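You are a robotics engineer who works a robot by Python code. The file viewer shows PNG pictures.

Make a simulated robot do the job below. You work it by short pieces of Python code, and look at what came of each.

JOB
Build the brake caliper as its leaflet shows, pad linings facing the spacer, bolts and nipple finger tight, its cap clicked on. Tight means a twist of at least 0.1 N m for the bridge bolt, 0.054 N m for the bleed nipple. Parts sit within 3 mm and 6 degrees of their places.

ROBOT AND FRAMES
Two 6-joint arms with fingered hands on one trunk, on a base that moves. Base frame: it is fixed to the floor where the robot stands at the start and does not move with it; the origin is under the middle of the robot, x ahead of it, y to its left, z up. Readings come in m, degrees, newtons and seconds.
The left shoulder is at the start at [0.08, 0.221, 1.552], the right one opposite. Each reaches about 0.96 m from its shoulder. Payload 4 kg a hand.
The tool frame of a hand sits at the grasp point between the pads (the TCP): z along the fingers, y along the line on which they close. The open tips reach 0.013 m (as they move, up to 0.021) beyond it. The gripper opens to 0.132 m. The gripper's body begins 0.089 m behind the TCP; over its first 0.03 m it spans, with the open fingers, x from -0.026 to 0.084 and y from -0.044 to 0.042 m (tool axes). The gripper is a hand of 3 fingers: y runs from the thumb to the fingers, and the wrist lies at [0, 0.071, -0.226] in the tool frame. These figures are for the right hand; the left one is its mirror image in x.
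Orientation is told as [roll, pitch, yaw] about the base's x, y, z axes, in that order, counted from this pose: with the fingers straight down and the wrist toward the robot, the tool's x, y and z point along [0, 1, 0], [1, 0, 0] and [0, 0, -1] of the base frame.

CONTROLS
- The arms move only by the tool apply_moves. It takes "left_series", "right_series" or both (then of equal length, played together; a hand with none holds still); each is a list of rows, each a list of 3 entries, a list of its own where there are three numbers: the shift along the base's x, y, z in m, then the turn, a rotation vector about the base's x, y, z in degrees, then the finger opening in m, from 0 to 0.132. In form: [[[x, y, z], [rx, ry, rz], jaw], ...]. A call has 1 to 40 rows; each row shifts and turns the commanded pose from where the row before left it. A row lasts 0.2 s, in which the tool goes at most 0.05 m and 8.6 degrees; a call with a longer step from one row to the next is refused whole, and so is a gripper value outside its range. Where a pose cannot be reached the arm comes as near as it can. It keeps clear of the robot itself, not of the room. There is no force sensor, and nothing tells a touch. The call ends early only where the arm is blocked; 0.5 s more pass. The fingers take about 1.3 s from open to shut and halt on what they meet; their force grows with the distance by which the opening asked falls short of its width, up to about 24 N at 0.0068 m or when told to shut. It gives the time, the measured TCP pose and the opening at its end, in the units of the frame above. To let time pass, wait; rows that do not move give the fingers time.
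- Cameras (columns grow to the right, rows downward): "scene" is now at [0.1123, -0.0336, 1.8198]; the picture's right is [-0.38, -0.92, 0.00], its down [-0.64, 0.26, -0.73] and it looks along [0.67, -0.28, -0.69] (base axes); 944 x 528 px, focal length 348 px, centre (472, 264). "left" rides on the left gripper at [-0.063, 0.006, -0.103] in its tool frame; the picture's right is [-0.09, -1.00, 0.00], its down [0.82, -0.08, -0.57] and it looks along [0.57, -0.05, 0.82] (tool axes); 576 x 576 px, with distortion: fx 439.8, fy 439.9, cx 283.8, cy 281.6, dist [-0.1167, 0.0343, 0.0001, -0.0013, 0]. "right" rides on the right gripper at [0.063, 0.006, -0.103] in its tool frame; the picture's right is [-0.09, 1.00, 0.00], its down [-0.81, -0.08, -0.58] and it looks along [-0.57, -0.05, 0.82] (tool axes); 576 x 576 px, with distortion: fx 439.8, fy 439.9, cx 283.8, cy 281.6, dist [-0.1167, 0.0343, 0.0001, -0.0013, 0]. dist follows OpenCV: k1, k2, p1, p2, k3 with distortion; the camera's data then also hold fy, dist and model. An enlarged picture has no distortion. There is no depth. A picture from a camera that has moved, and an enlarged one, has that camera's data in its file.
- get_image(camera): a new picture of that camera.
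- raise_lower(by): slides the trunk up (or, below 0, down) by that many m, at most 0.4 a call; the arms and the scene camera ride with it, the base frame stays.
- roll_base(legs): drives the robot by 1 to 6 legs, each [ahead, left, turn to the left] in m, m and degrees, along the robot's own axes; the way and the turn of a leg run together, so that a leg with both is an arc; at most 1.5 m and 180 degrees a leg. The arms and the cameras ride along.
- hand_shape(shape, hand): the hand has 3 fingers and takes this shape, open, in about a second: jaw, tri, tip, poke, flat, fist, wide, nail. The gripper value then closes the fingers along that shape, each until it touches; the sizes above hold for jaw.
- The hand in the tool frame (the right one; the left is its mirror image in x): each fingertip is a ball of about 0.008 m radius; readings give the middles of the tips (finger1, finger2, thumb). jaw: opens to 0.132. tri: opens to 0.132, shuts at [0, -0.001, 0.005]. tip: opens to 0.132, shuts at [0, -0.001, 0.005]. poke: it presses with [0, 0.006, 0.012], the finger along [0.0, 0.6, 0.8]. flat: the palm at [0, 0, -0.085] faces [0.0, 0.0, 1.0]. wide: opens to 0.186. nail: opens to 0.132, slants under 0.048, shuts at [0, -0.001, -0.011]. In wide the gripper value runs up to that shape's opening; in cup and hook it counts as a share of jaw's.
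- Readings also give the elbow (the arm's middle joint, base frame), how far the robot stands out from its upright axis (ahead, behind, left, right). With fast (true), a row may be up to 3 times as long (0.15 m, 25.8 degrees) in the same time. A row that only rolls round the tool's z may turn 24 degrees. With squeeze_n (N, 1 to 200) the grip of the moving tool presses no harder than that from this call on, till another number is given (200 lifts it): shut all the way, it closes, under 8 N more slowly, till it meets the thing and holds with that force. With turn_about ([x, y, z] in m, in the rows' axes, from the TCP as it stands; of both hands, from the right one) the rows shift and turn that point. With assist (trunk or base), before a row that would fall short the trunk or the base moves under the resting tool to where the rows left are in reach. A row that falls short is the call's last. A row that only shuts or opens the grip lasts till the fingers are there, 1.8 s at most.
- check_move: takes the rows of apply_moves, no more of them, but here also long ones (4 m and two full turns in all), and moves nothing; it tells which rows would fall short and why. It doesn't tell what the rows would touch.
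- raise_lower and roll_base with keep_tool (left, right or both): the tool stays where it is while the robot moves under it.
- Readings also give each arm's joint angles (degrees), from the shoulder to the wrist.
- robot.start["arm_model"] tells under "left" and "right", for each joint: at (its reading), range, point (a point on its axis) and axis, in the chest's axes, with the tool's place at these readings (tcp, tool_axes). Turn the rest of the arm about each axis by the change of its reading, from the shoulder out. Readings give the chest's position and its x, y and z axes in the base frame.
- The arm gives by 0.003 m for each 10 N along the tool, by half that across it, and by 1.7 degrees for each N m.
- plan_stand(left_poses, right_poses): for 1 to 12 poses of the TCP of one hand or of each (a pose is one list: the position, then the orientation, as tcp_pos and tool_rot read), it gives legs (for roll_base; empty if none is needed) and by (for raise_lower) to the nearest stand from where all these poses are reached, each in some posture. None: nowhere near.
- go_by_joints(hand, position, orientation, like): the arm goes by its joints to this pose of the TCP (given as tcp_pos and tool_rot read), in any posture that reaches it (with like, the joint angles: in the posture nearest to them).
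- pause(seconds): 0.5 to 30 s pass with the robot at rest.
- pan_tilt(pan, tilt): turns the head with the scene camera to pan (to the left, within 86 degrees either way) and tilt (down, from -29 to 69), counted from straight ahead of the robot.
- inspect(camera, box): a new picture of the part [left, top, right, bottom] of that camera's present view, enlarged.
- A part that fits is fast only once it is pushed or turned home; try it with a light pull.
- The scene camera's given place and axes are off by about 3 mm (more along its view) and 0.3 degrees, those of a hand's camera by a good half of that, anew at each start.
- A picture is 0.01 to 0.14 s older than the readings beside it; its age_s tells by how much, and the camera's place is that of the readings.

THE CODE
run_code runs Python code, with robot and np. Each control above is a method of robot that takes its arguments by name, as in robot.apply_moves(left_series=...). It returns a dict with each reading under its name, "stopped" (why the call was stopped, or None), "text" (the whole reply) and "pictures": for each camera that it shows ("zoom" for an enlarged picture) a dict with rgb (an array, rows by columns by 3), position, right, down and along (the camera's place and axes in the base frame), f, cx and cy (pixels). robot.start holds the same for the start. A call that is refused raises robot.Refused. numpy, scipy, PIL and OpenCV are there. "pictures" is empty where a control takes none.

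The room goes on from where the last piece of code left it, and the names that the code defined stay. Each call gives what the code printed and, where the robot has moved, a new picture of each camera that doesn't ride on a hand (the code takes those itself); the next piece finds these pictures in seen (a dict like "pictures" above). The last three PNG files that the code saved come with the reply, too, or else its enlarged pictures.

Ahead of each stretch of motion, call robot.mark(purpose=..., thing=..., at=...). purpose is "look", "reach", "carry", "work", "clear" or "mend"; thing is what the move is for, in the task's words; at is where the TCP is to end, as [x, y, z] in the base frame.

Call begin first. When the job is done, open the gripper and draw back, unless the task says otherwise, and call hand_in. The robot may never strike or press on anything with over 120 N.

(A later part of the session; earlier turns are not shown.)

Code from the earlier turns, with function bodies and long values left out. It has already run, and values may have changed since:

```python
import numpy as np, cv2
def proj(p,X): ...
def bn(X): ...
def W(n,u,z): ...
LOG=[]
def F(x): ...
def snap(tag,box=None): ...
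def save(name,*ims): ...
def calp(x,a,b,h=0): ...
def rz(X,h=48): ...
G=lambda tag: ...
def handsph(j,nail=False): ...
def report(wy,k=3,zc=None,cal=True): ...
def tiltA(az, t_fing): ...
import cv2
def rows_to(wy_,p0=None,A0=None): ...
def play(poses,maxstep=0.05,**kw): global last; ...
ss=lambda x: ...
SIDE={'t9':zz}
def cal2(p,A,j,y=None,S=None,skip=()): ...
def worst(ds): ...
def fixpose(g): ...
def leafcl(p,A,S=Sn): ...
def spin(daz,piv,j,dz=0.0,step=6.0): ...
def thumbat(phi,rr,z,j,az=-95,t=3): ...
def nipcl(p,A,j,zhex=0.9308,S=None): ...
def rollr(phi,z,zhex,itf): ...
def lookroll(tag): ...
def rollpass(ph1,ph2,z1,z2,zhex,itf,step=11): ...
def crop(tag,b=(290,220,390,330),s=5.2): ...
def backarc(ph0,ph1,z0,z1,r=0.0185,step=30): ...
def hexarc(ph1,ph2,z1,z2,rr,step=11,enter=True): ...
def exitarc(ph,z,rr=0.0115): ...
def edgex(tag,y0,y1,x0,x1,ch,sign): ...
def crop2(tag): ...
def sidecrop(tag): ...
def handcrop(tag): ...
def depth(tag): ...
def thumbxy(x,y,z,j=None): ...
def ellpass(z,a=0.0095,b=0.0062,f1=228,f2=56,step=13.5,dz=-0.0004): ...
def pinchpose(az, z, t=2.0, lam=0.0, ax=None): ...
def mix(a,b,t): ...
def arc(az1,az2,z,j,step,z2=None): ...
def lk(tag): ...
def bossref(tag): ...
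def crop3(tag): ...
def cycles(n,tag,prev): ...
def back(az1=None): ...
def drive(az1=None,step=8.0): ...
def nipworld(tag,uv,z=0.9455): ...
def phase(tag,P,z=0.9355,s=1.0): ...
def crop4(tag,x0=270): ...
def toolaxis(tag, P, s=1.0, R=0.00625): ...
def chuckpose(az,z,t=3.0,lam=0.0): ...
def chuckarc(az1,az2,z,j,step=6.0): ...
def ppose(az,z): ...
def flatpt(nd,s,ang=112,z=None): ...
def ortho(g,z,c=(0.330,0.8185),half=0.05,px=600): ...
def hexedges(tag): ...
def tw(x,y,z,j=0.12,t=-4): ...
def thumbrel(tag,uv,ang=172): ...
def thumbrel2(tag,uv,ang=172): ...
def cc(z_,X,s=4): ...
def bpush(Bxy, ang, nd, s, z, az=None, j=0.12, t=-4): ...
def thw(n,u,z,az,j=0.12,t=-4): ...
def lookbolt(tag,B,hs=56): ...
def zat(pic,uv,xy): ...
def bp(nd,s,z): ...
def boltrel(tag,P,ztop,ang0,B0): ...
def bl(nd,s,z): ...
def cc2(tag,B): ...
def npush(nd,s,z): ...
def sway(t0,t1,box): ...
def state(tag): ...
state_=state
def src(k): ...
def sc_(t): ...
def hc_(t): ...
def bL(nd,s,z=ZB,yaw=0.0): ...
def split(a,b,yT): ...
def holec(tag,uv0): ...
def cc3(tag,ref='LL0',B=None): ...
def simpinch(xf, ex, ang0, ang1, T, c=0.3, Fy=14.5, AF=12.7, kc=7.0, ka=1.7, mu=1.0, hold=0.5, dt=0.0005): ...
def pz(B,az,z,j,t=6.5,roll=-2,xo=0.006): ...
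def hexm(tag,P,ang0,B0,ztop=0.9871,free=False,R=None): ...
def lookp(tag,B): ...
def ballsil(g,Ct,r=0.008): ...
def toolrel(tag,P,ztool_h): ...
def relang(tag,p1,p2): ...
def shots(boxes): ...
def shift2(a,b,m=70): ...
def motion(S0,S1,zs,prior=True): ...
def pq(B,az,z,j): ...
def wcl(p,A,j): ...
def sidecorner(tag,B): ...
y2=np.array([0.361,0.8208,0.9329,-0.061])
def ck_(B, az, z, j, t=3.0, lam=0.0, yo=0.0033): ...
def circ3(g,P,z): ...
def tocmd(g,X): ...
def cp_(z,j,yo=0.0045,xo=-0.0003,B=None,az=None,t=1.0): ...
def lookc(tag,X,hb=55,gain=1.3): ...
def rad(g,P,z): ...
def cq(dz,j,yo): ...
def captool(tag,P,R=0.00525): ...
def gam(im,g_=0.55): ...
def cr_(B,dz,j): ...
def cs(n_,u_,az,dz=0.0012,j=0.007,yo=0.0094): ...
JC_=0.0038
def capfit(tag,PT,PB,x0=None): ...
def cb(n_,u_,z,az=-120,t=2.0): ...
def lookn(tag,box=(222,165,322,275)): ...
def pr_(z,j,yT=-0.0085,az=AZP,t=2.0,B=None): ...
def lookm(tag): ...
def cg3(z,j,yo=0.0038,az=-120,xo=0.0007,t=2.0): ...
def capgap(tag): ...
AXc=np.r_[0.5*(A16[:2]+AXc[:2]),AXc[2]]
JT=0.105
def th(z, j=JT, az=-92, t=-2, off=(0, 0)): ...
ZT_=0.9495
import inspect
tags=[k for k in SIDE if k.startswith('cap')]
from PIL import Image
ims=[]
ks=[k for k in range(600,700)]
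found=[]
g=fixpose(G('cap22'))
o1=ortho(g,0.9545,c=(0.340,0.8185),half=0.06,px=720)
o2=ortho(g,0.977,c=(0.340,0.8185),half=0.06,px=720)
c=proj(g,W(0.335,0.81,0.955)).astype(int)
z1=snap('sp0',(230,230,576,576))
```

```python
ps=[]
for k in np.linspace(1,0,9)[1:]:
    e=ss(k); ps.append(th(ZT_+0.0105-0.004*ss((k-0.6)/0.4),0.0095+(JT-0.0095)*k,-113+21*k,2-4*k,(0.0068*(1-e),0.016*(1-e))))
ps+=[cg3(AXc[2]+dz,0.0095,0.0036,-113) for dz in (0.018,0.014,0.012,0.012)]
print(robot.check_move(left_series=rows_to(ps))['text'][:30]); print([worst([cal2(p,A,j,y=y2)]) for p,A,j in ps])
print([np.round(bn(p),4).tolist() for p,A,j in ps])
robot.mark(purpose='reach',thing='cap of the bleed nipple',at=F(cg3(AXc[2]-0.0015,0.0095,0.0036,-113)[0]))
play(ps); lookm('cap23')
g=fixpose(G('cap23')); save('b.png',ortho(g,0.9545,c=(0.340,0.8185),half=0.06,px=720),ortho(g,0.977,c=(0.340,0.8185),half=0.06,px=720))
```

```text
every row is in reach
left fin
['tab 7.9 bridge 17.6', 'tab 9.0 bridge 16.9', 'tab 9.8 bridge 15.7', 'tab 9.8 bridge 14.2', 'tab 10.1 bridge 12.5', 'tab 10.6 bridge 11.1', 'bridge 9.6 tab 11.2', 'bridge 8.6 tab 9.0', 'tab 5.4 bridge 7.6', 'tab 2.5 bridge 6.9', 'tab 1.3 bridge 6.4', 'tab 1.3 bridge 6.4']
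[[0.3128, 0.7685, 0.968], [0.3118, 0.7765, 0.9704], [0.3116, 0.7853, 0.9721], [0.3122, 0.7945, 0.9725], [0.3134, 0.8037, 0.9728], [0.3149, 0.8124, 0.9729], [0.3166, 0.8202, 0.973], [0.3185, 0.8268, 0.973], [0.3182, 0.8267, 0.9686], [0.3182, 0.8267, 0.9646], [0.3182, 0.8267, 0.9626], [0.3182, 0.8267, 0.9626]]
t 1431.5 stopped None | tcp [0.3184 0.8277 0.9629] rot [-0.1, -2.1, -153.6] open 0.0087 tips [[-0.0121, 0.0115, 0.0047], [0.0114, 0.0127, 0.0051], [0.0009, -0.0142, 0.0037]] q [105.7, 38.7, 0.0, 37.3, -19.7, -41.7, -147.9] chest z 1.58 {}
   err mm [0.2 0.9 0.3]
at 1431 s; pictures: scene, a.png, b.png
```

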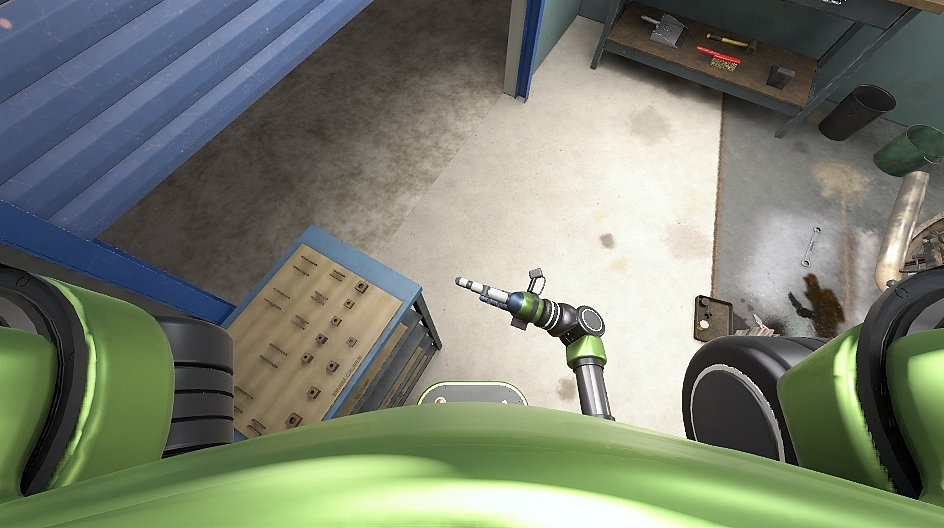

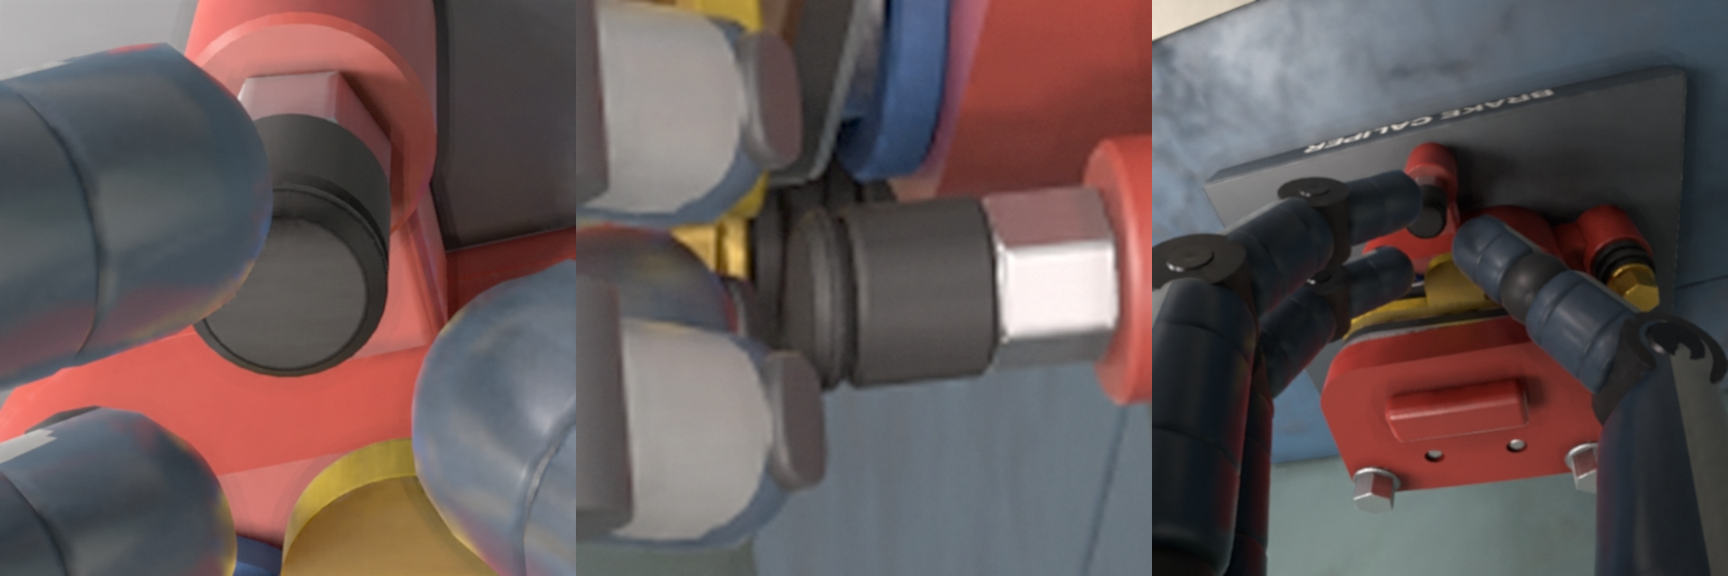

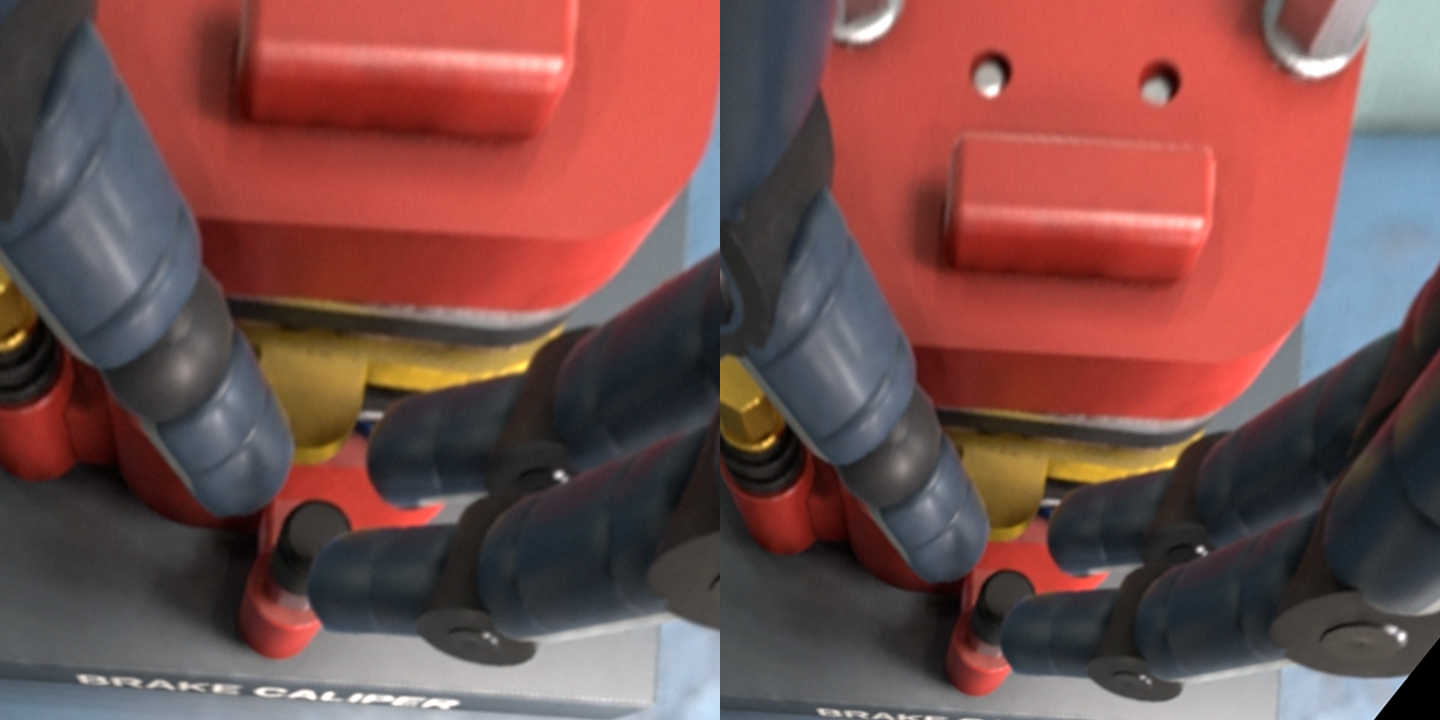

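```python
robot.mark(purpose='work',thing='cap of the bleed nipple',at=F(cg3(AXc[2]+0.0012,JC_,0.0036,-113)[0]))
ps=[cg3(AXc[2]+dz,0.0095,0.0036,-113) for dz in (0.007,0.002,-0.0012,-0.0012)]+[cg3(AXc[2]-0.0012,JC_,0.0036,-113)]*4
play(ps,squeeze_n=2); lookm('cap24'); state_('cap24')
play([cg3(AXc[2]+dz,JC_,0.0036,-113) for dz in (0.0,0.0012,0.0012)]); lookm('cap25'); state_('cap25')
save('b.png',capgap('cap23'),capgap('cap24'),capgap('cap25'))
```

```text
t 1433.8 stopped None | tcp [0.3182 0.8271 0.9495] rot [-0.1, -2.1, -153.6] open 0.0084 tips [[-0.0121, 0.0115, 0.0047], [0.0118, 0.0115, 0.0048], [-0.0004, -0.0122, 0.0036]] q [105.8, 40.7, 0.0, 31.4, -21.4, -37.9, -145.7] chest z 1.58 {}
   err mm [-0.   0.4  0.1]
cap24 d [-0.   0.4  0.1] r [-0.05  0.13 -0.1 ] chest [0.3295, 0.0744, 1.58] [0.325, 0.073, -100.6]
t 1434.6 stopped None | tcp [0.3187 0.8269 0.951 ] rot [0.0, -2.0, -153.5] open 0.0082 tips [[-0.0121, 0.0115, 0.0047], [0.0118, 0.0115, 0.0048], [-0.0004, -0.0122, 0.0036]] q [105.7, 40.0, 0.0, 33.0, -20.9, -38.8, -146.3] chest z 1.58 {}
   err mm [ 0.5  0.2 -0.8]
cap25 d [ 0.5  0.2 -0.8] r [ 0. -0.  0.] chest [0.3296, 0.0745, 1.58] [0.325, 0.073, -100.6]
at 1435 s; pictures: scene, a.png, b.png
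```

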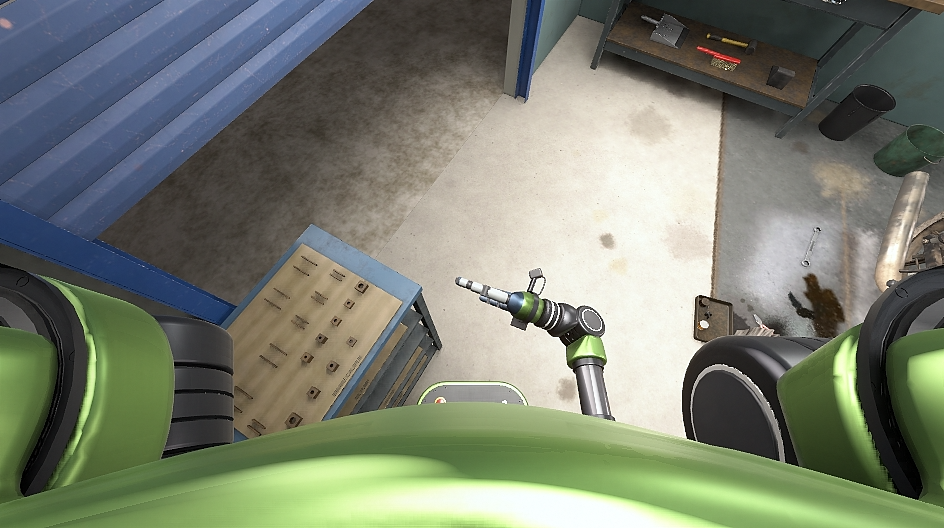

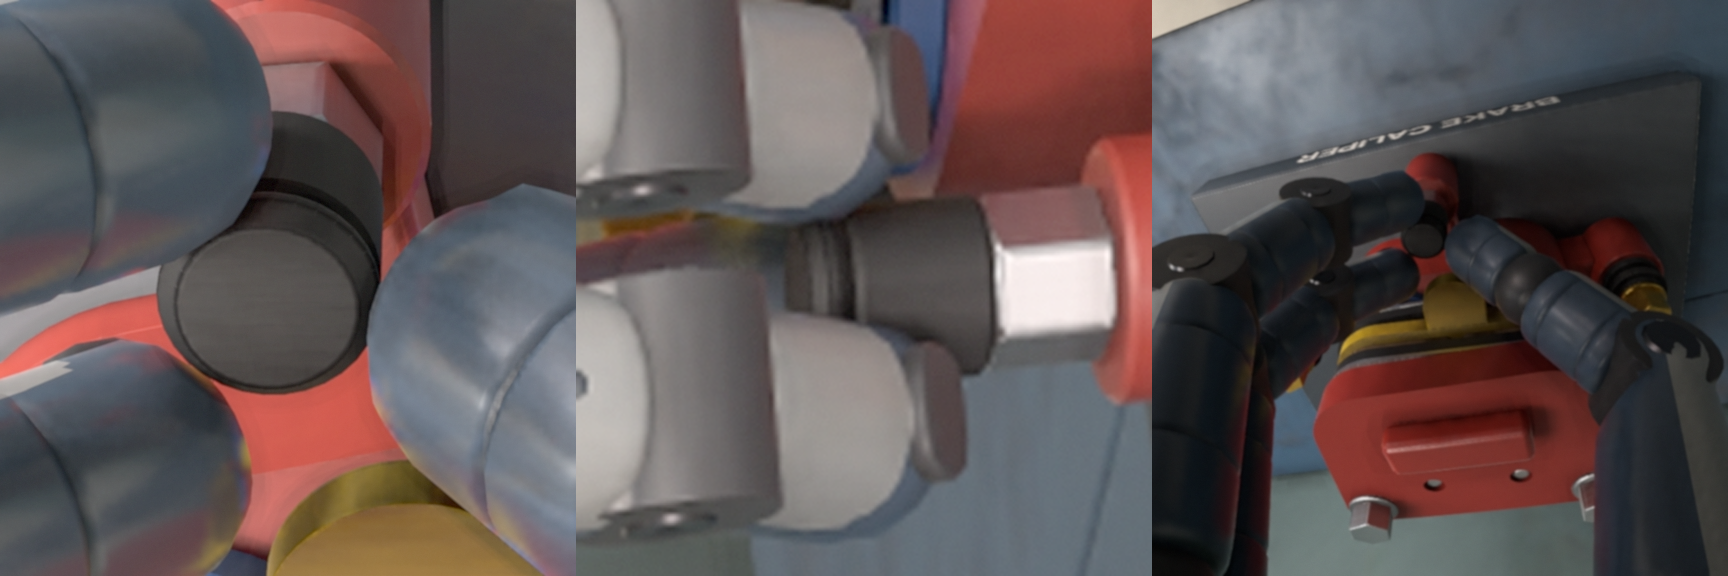

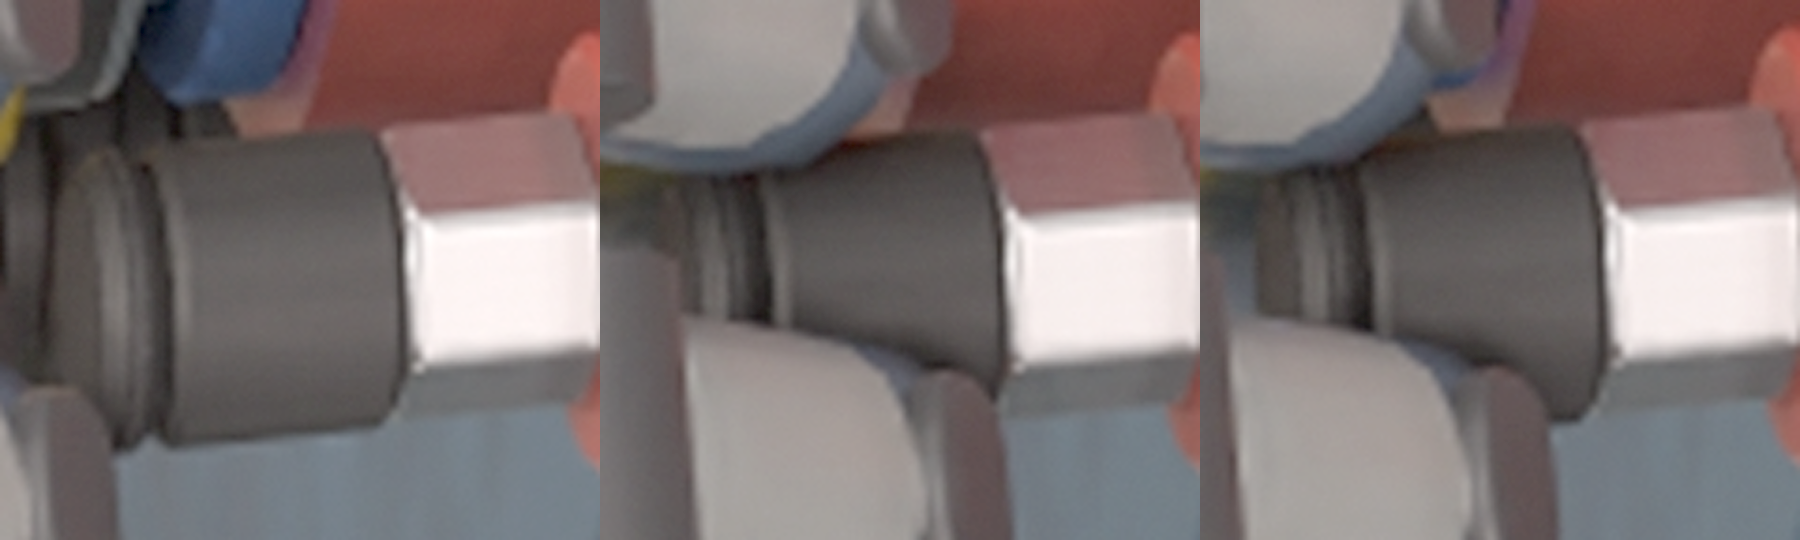

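```python
for t_ in ('cap11','cap12','cap16','cap17','cap18','cap23','cap24','cap25'):
    g=fixpose(G(t_)); print(t_,g['tips'].tolist(),np.round(bn(g['tcp']),4))
save('a.png',gam(G('cap17 z')['rgb'],0.7),gam(G('cap24 z')['rgb'],0.7),gam(G('cap25 z')['rgb'],0.7))
```

```text
cap11 [[-0.0116, 0.0089, 0.0036], [0.0116, 0.0091, 0.0049], [0.0, -0.0086, 0.0033]] [0.3154 0.8272 0.9522]
cap12 [[-0.0116, 0.0089, 0.0036], [0.0116, 0.0091, 0.0049], [0.0, -0.0086, 0.0033]] [0.3171 0.8291 0.9473]
cap16 [[-0.0122, 0.0133, 0.0048], [0.0122, 0.0119, 0.0054], [0.0001, -0.0139, 0.0044]] [0.3158 0.8285 0.9665]
cap17 [[-0.0112, 0.0089, 0.0047], [0.0119, 0.0089, 0.0052], [0.0001, -0.0104, 0.0028]] [0.3156 0.8271 0.9498]
cap18 [[-0.0112, 0.0089, 0.0047], [0.0119, 0.0089, 0.0052], [0.0001, -0.0104, 0.0028]] [0.3158 0.8284 0.951 ]
cap23 [[-0.0121, 0.0115, 0.0047], [0.0114, 0.0127, 0.0051], [0.0009, -0.0142, 0.0037]] [0.3158 0.8275 0.9616]
cap24 [[-0.0121, 0.0115, 0.0047], [0.0118, 0.0115, 0.0048], [-0.0004, -0.0122, 0.0036]] [0.3155 0.8282 0.9491]
cap25 [[-0.0121, 0.0115, 0.0047], [0.0118, 0.0115, 0.0048], [-0.0004, -0.0122, 0.0036]] [0.3155 0.8265 0.952 ]
at 1435 s; pictures: a.png
```

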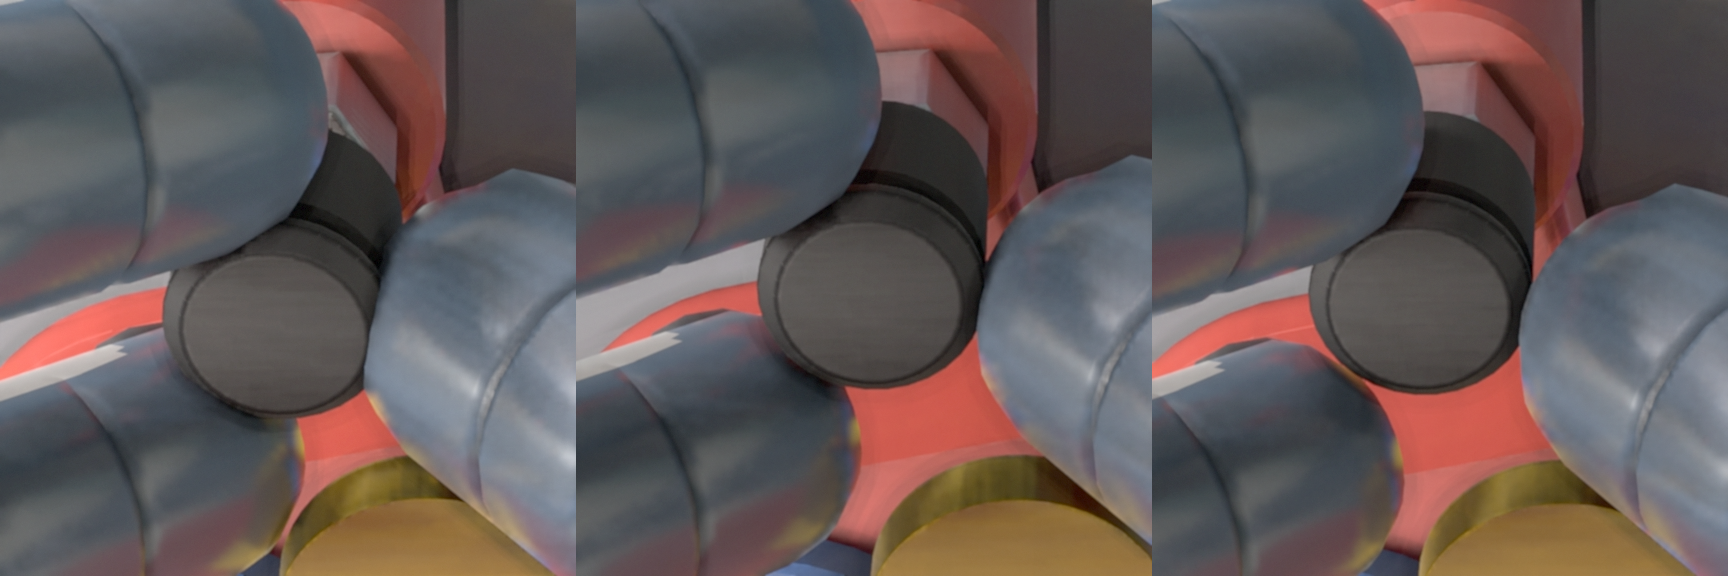

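```python
ps=[cg3(AXc[2]+dz,JC_,0.0036,-113) for dz in (-0.0005,-0.0015)]+[cg3(AXc[2]-0.0015,JC_,0.0036,-113)]*4
play(ps,squeeze_n=3); lookm('cap26'); state_('cap26')
save('b.png',gam(G('cap17 z')['rgb'],0.7),gam(G('cap24 z')['rgb'],0.7),gam(G('cap26 z')['rgb'],0.7))
```

```text
t 1435.9 stopped None | tcp [0.3185 0.8258 0.9498] rot [-0.1, -2.0, -153.5] open 0.0077 tips [[-0.0114, 0.0105, 0.0041], [0.0121, 0.0104, 0.0052], [-0.0002, -0.0108, 0.0032]] q [105.8, 40.6, 0.0, 31.6, -21.4, -38.1, -145.8] chest z 1.58 {}
   err mm [ 0.3 -0.9  0.7]
cap26 d [ 0.3 -0.9  0.7] r [ 0.04  0.09 -0.  ] chest [0.3295, 0.0744, 1.58] [0.325, 0.073, -100.6]
at 1436 s; pictures: scene, a.png, b.png
```

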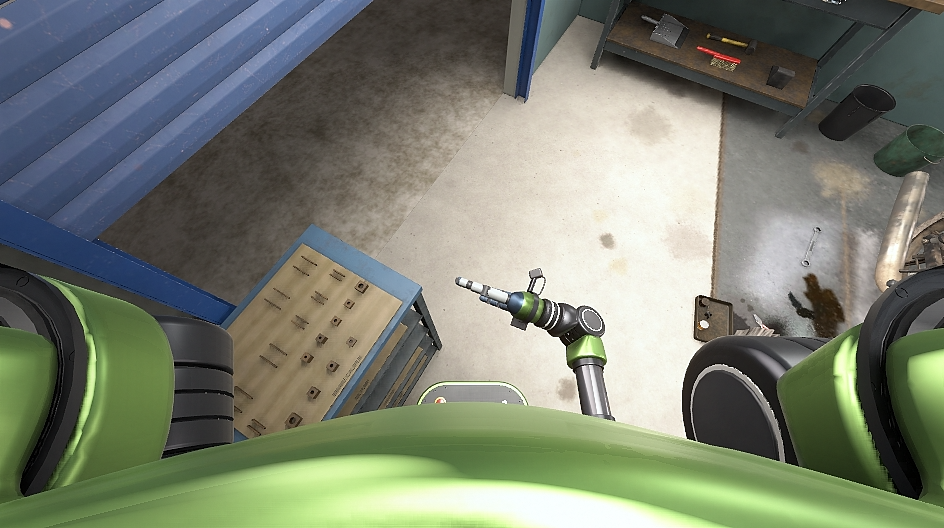

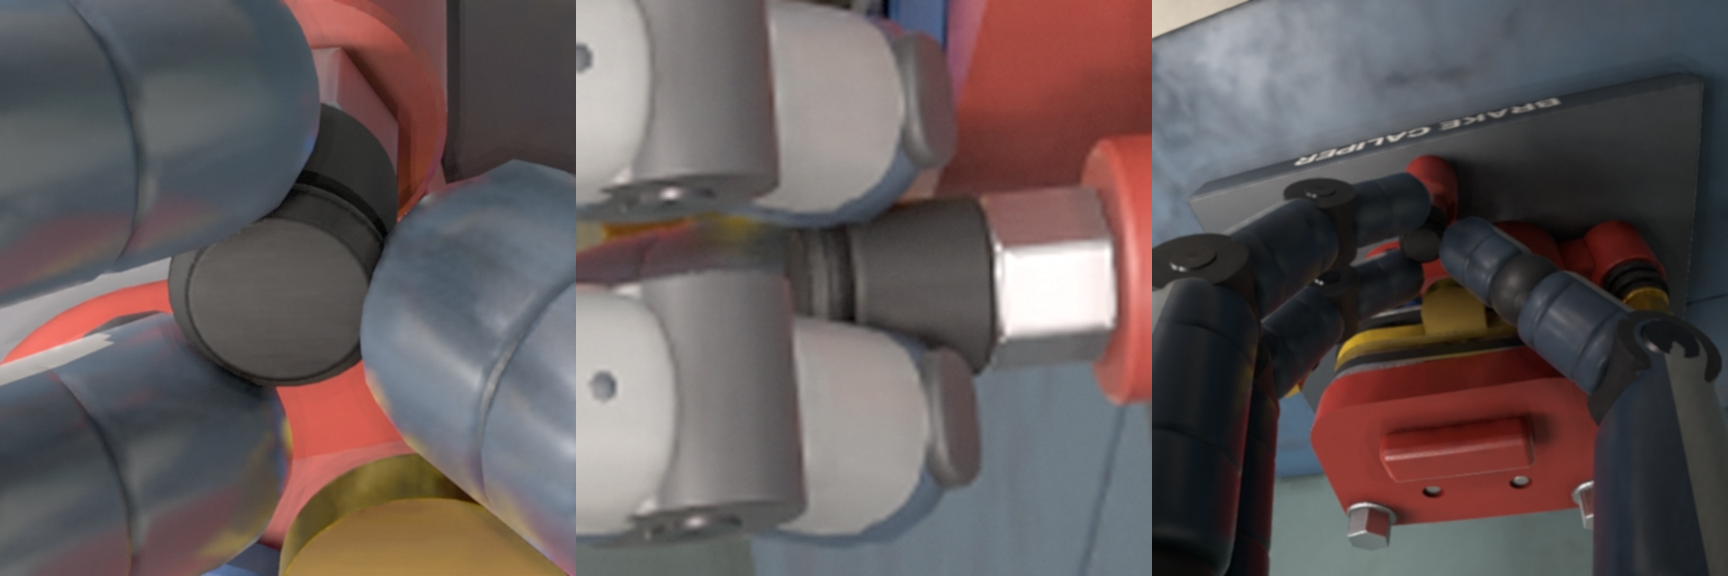

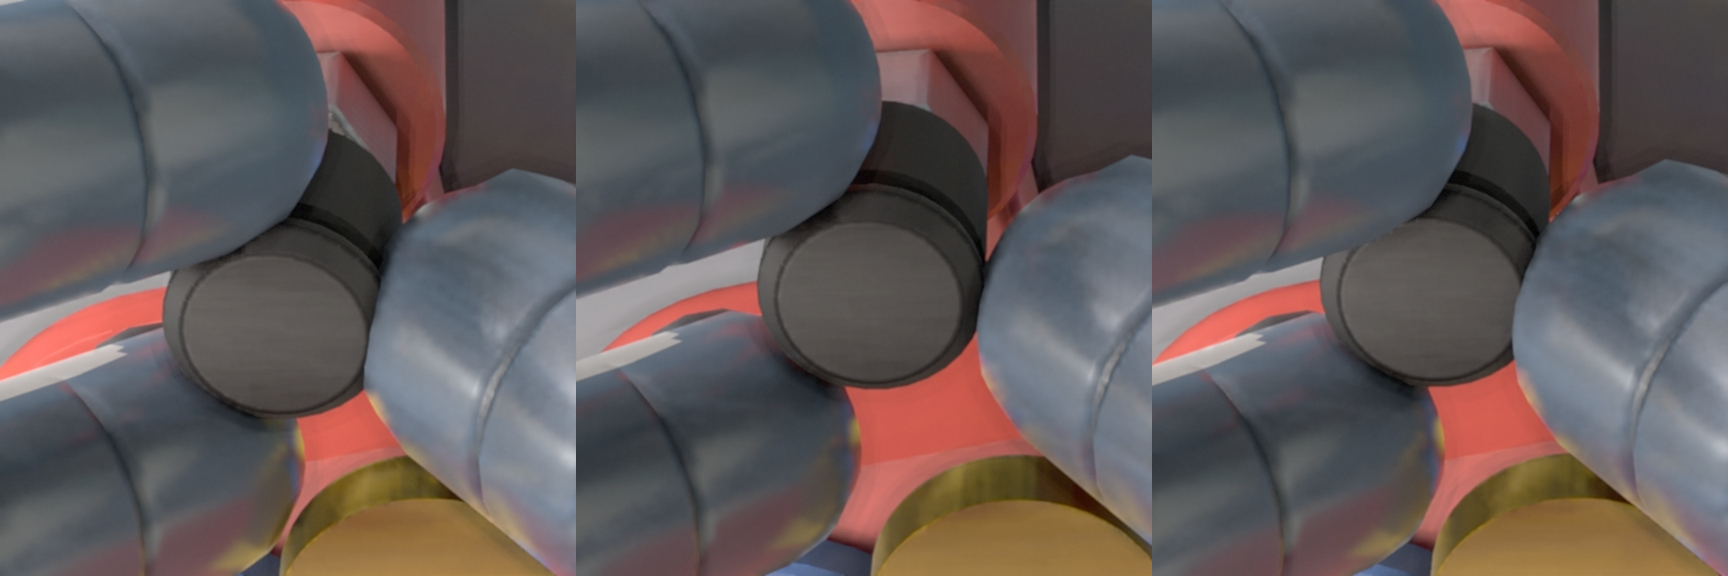

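```python
play([cg3(AXc[2]+dz,JC_,0.0036,-113) for dz in (-0.0003,0.001,0.001)]); lookm('cap27'); state_('cap27')
save('b.png',capgap('cap18'),capgap('cap26'),capgap('cap27'))
```

```text
t 1437.0 stopped None | tcp [0.3173 0.8258 0.9505] rot [-0.1, -2.1, -153.5] open 0.0076 tips [[-0.0114, 0.0105, 0.0041], [0.0121, 0.0104, 0.0052], [-0.0002, -0.0108, 0.0032]] q [105.7, 40.1, 0.0, 32.8, -21.0, -38.8, -146.2] chest z 1.58 {}
   err mm [-0.9 -0.9 -1.1]
cap27 d [-0.9 -0.9 -1.1] r [-0.05  0.13 -0.  ] chest [0.3295, 0.0744, 1.58] [0.325, 0.073, -100.6]
at 1437 s; pictures: scene, a.png, b.png
```

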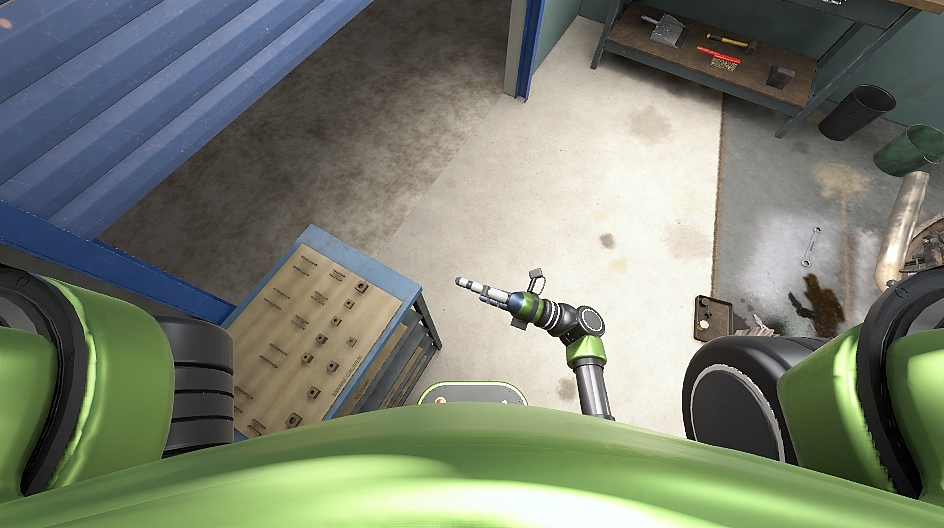

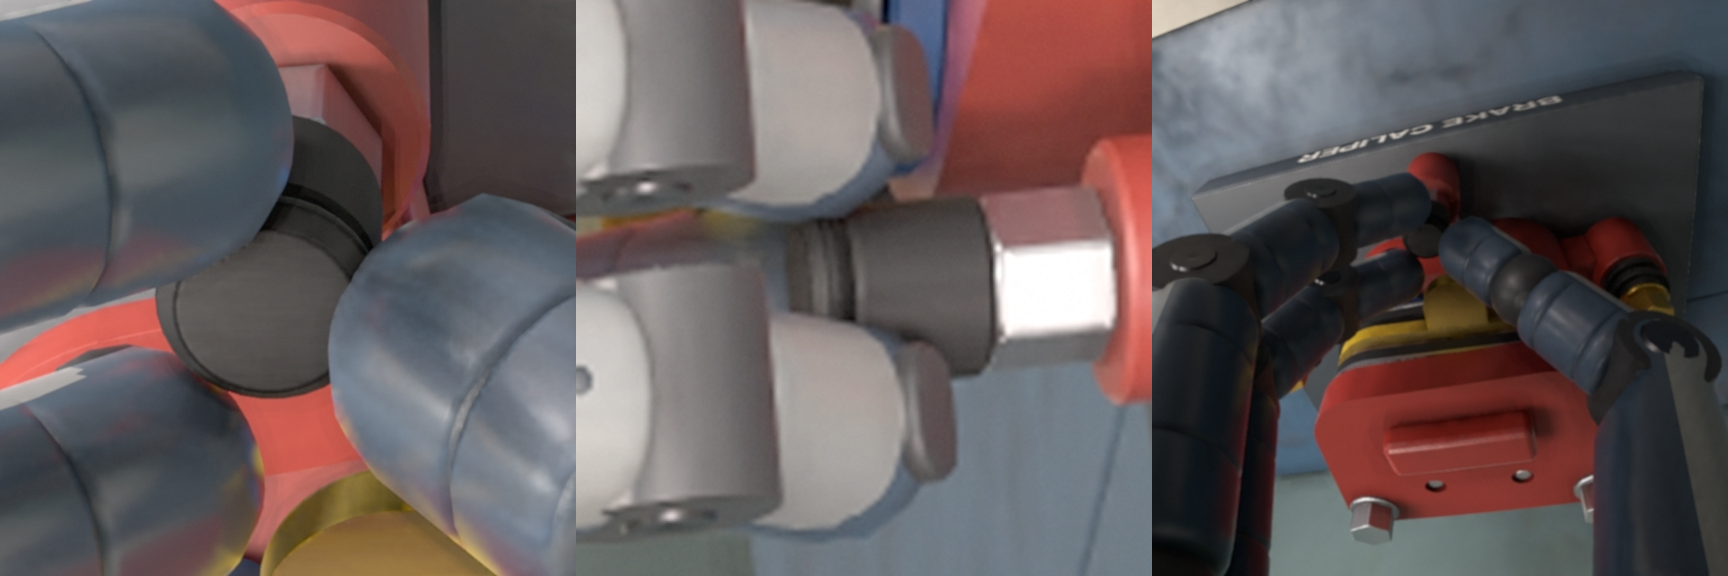

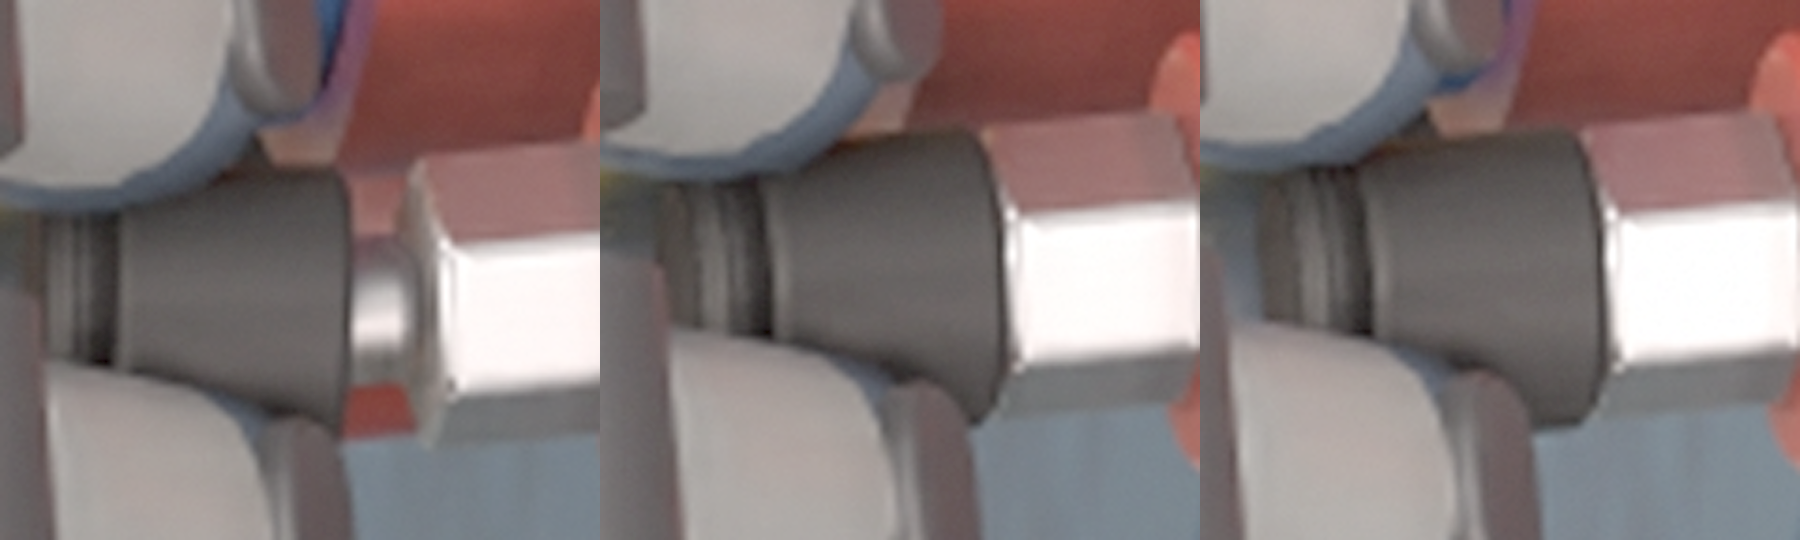

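```python
print([(i,LOG[i]['tag']) for i in range(286,372)])
def oo(i,z,c=(0.355,0.8185),half=0.06,px=600):
    return ortho(fixpose(LOG[i]),z,c=c,half=half,px=px)
save('a.png',oo(292,0.949),oo(303,0.9545),gam(LOG[293]['rgb'],0.7))
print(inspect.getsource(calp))
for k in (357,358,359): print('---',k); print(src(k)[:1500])
```

```text
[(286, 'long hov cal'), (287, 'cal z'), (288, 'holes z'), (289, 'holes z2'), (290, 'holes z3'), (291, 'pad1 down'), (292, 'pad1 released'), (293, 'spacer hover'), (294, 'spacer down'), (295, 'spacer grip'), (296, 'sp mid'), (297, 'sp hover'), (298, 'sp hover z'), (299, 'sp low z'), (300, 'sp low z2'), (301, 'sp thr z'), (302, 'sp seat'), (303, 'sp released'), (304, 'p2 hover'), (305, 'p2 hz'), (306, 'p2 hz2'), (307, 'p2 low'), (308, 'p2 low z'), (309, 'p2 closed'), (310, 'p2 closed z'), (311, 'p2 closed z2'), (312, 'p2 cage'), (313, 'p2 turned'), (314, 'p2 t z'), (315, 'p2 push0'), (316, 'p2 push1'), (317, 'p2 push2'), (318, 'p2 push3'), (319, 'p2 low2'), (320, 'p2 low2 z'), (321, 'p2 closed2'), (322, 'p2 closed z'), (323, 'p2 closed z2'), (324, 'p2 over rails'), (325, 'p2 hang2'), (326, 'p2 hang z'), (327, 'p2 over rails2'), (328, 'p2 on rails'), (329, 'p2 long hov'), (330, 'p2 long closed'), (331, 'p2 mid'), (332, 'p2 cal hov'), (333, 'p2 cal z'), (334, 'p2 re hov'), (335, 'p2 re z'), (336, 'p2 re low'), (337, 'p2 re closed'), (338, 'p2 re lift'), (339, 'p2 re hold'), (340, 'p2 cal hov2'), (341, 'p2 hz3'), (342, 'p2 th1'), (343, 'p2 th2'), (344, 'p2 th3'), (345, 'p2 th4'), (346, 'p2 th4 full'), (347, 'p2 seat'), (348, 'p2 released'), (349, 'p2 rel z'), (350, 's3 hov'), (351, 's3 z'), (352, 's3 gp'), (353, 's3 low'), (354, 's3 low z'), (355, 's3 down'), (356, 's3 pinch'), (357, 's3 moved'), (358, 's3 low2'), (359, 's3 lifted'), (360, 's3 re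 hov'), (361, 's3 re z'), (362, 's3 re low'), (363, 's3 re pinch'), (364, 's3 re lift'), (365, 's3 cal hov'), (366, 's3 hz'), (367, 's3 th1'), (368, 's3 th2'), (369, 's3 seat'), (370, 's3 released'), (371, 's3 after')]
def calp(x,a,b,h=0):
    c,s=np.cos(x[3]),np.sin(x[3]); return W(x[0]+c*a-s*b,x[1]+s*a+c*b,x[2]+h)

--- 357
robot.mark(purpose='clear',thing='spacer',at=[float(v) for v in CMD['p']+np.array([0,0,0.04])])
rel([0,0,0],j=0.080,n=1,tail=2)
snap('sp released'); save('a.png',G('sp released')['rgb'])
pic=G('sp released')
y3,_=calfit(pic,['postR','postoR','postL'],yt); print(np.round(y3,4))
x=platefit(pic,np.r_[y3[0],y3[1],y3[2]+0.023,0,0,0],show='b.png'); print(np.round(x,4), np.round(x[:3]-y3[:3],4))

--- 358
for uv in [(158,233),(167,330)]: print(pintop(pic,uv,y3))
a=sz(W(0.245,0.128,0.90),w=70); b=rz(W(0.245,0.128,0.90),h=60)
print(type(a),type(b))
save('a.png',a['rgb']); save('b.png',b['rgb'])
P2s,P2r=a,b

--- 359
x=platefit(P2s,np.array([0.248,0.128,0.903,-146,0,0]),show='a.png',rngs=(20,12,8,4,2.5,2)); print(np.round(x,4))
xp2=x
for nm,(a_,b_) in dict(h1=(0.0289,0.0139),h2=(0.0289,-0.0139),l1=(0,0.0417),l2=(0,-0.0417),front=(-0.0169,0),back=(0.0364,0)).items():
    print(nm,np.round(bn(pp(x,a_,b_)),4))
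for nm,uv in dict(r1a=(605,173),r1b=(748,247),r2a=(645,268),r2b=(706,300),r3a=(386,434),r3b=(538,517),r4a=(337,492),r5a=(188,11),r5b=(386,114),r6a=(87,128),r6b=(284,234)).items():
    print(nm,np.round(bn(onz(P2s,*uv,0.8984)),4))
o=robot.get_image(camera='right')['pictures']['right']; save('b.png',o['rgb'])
at 1437 s; pictures: a.png
```

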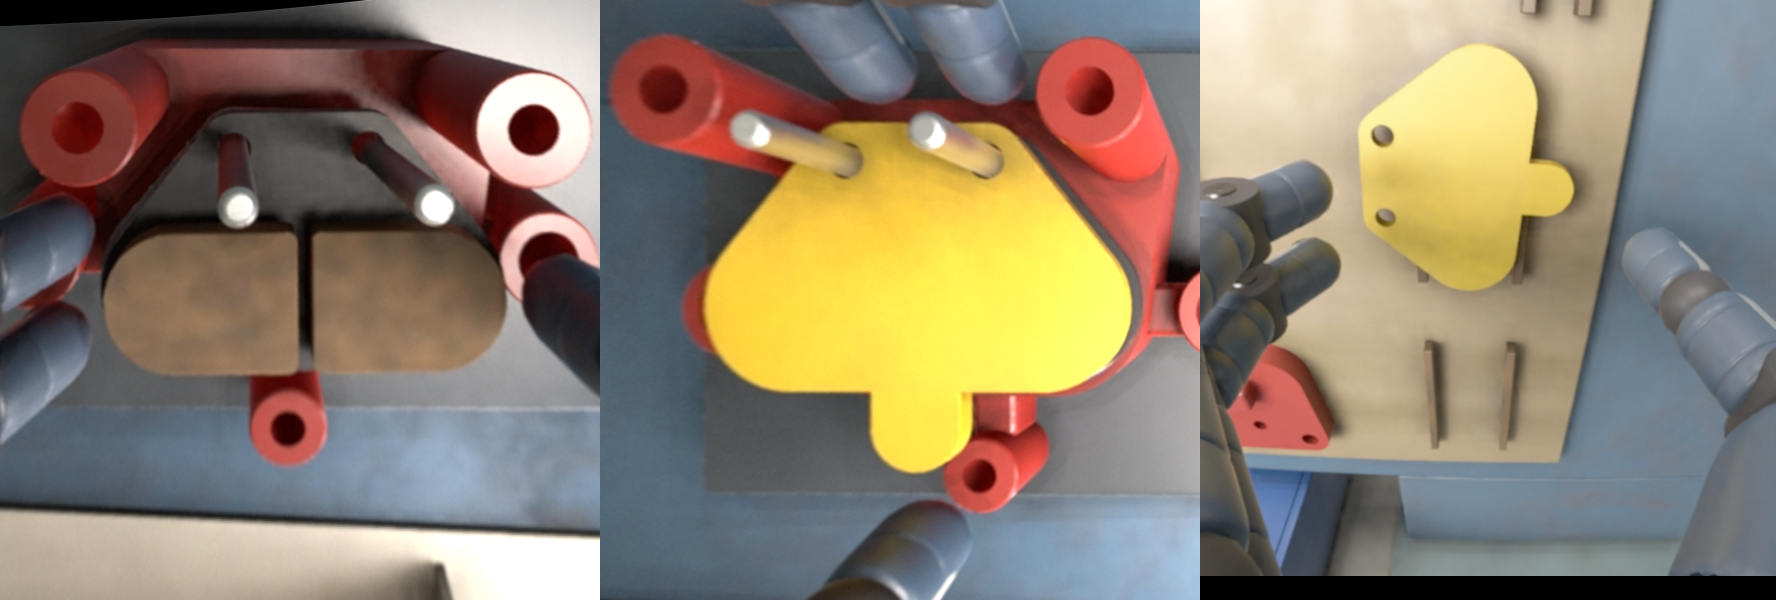

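```python
def tp(n,u,z,j=JT,az=-90,t=-2):
    A=tiltA(az,t); return W(n,u,z)-A@np.array([0.0005,-j/2-0.009,0.003]),A,j
def thumb_of(p,A,j): return bn(p+A@np.array([0.0005,-j/2-0.009,0.003]))
def capcl(p,A,j):
    S=handsph(j); P=np.array([bn(x) for x in p+S[:,:3]@A.T]); d=np.hypot(P[:,0]-AXc[0],P[:,1]-AXc[1])-0.0065; v=P[:,2]-0.948
    return np.min(np.hypot(np.maximum(d,0),np.maximum(v,0))+np.minimum(np.maximum(d,v),0)-S[:,3])
T0=thumb_of(*cg3(AXc[2]+0.001,0.014,0.0036,-113)); print(np.round(T0,4))
TS=np.array([0.3305,0.8500,0.9525])
ps=[cg3(AXc[2]+0.001,0.0095,0.0036,-113),cg3(AXc[2]+0.001,0.014,0.0036,-113)]
for k in np.linspace(0,1,10)[1:]:
    e=ss(k); e2=ss((k-0.3)/0.7)
    ps.append(tp(T0[0]+(TS[0]-T0[0])*e2,T0[1]+(TS[1]-T0[1])*ss(k/0.7),T0[2]+(TS[2]-T0[2])*e,0.014+(JT-0.014)*k,-113+25*e2,2-4*e))
fin=tp(TS[0],0.8365,TS[2],az=-88)
print(robot.check_move(left_series=rows_to(ps+[fin]))['text'][:40])
for p,A,j in ps+[fin]: print(np.round(bn(p),4),round(j,3),worst([cal2(p,A,j,y=y2)]),'cap %.1f'%(capcl(p,A,j)*1000),'leaf',int(leafcl(p,A,handsph(j))[0]*1000))
report(ps[2:]+[fin],1,cal=False)
print({k:round(v*1000,1) for k,v in cal2(*fin,y=y2).items()})
```

```text
[0.3249 0.8412 0.9481]
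every row is in reach
left fingertips at
[0.3182 0.8267 0.9516] 0.009 tab 0.1 bridge 5.5 cap 0.2 leaf 62
[0.3182 0.8267 0.9516] 0.014 tab 2.1 bridge 5.7 cap 1.7 leaf 62
[0.3162 0.8227 0.9519] 0.024 bridge 5.8 tab 5.9 cap 5.6 leaf 60
[0.3142 0.8195 0.9523] 0.034 bridge 6.3 tab 7.2 cap 7.1 leaf 58
[0.3124 0.8168 0.9527] 0.044 bridge 7.2 tab 8.9 cap 9.0 leaf 55
[0.3125 0.8135 0.9531] 0.054 bridge 8.2 stack 9.9 cap 11.2 leaf 58
[0.3151 0.8094 0.9534] 0.065 bridge 8.9 stack 10.1 cap 13.2 leaf 60
[0.3197 0.8043 0.9536] 0.075 bridge 8.6 stack 9.7 cap 14.6 leaf 64
[0.3251 0.7987 0.9536] 0.085 gpR 6.6 bridge 7.8 cap 15.1 leaf 68
[0.3299 0.7935 0.9535] 0.095 bridge 6.8 gpR 6.9 cap 15.6 leaf 73
[0.3321 0.7885 0.9534] 0.105 bridge 6.1 stack 7.2 cap 15.7 leaf 76
[0.3321 0.775  0.9534] 0.105 tab -1.7 bridge 5.0 cap 5.0 leaf 76
q6 [40, 41, 42, 43, 45, 48, 51, 53, 54, 57]
D [702, 698, 694, 692, 692, 694, 698, 701, 701, 694]
fore [24, 21, 18, 17, 20, 27, 35, 44, 48, 50]
{'bridge': 5.0, 'rib': 16.7, 'stack': 6.2, 'boot': 10.5, 'tab': -1.7, 'house': 13.4, 'postL': 53.1, 'postR': 60.9, 'earL': 42.8, 'earR': 30.5, 'boss': 20.1, 'web': 22.4, 'gpL': 38.2, 'gpR': 27.3}
at 1437 s; pictures: scene
```

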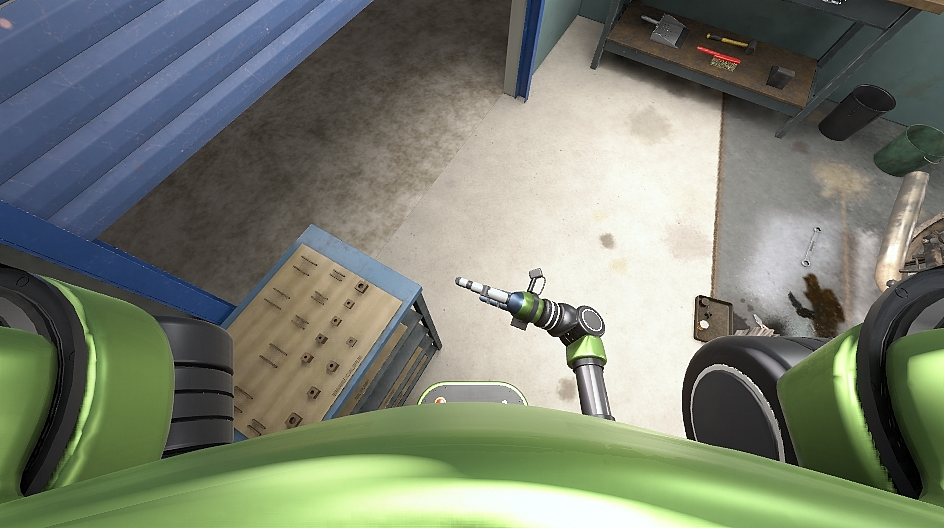

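```python
ps2=[(p,A,min(JT,j+(0.005 if i>=2 else 0))) for i,(p,A,j) in enumerate(ps)]
print([worst([cal2(p,A,j,y=y2)]) for p,A,j in ps2])
robot.mark(purpose='mend',thing='spacer',at=F(ps2[-1][0]))
play(ps2+[ps2[-1]],squeeze_n=24)
def looks(tag):
    snap(tag); g=fixpose(G(tag)); c=proj(g,W(0.340,0.821,0.953)).astype(int); h=110
    x0=int(np.clip(c[0]-h,0,576-2*h)); y0=int(np.clip(c[1]-h,0,576-2*h)); z=snap(tag+' z',(x0,y0,x0+2*h,y0+2*h))
    s=rz(W(0.340,0.821,0.953),40); SIDE[tag]=s
    save('a.png',gam(z['rgb'],0.7),gam(cv2.resize(s['rgb'],(576,576)),0.7),G(tag)['rgb'])
    save('b.png',ortho(g,0.9545,c=(0.350,0.8185),half=0.06,px=720),ortho(g,0.977,c=(0.350,0.8185),half=0.06,px=720))
looks('sp1')
```

```text
['tab 0.1 bridge 5.5', 'tab 2.1 bridge 5.7', 'bridge 6.0 tab 7.4', 'bridge 6.5 stack 8.1', 'bridge 7.3 stack 9.0', 'bridge 8.5 stack 9.9', 'bridge 9.1 stack 10.3', 'bridge 9.0 stack 9.9', 'gpR 8.0 bridge 8.2', 'bridge 7.2 stack 8.2', 'bridge 6.1 stack 7.2']
t 1440.2 stopped None | tcp [0.3322 0.7881 0.9522] rot [-0.4, 2.3, -128.5] open 0.1036 tips [[-0.012, 0.0597, 0.0052], [0.012, 0.0609, 0.0051], [0.0006, -0.0611, 0.0035]] q [98.6, 37.8, 0.0, 36.4, -41.9, -54.3, -107.4] chest z 1.58 {}
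   err mm [ 0.1 -0.4 -1.2]
at 1440 s; pictures: scene, a.png, b.png
```

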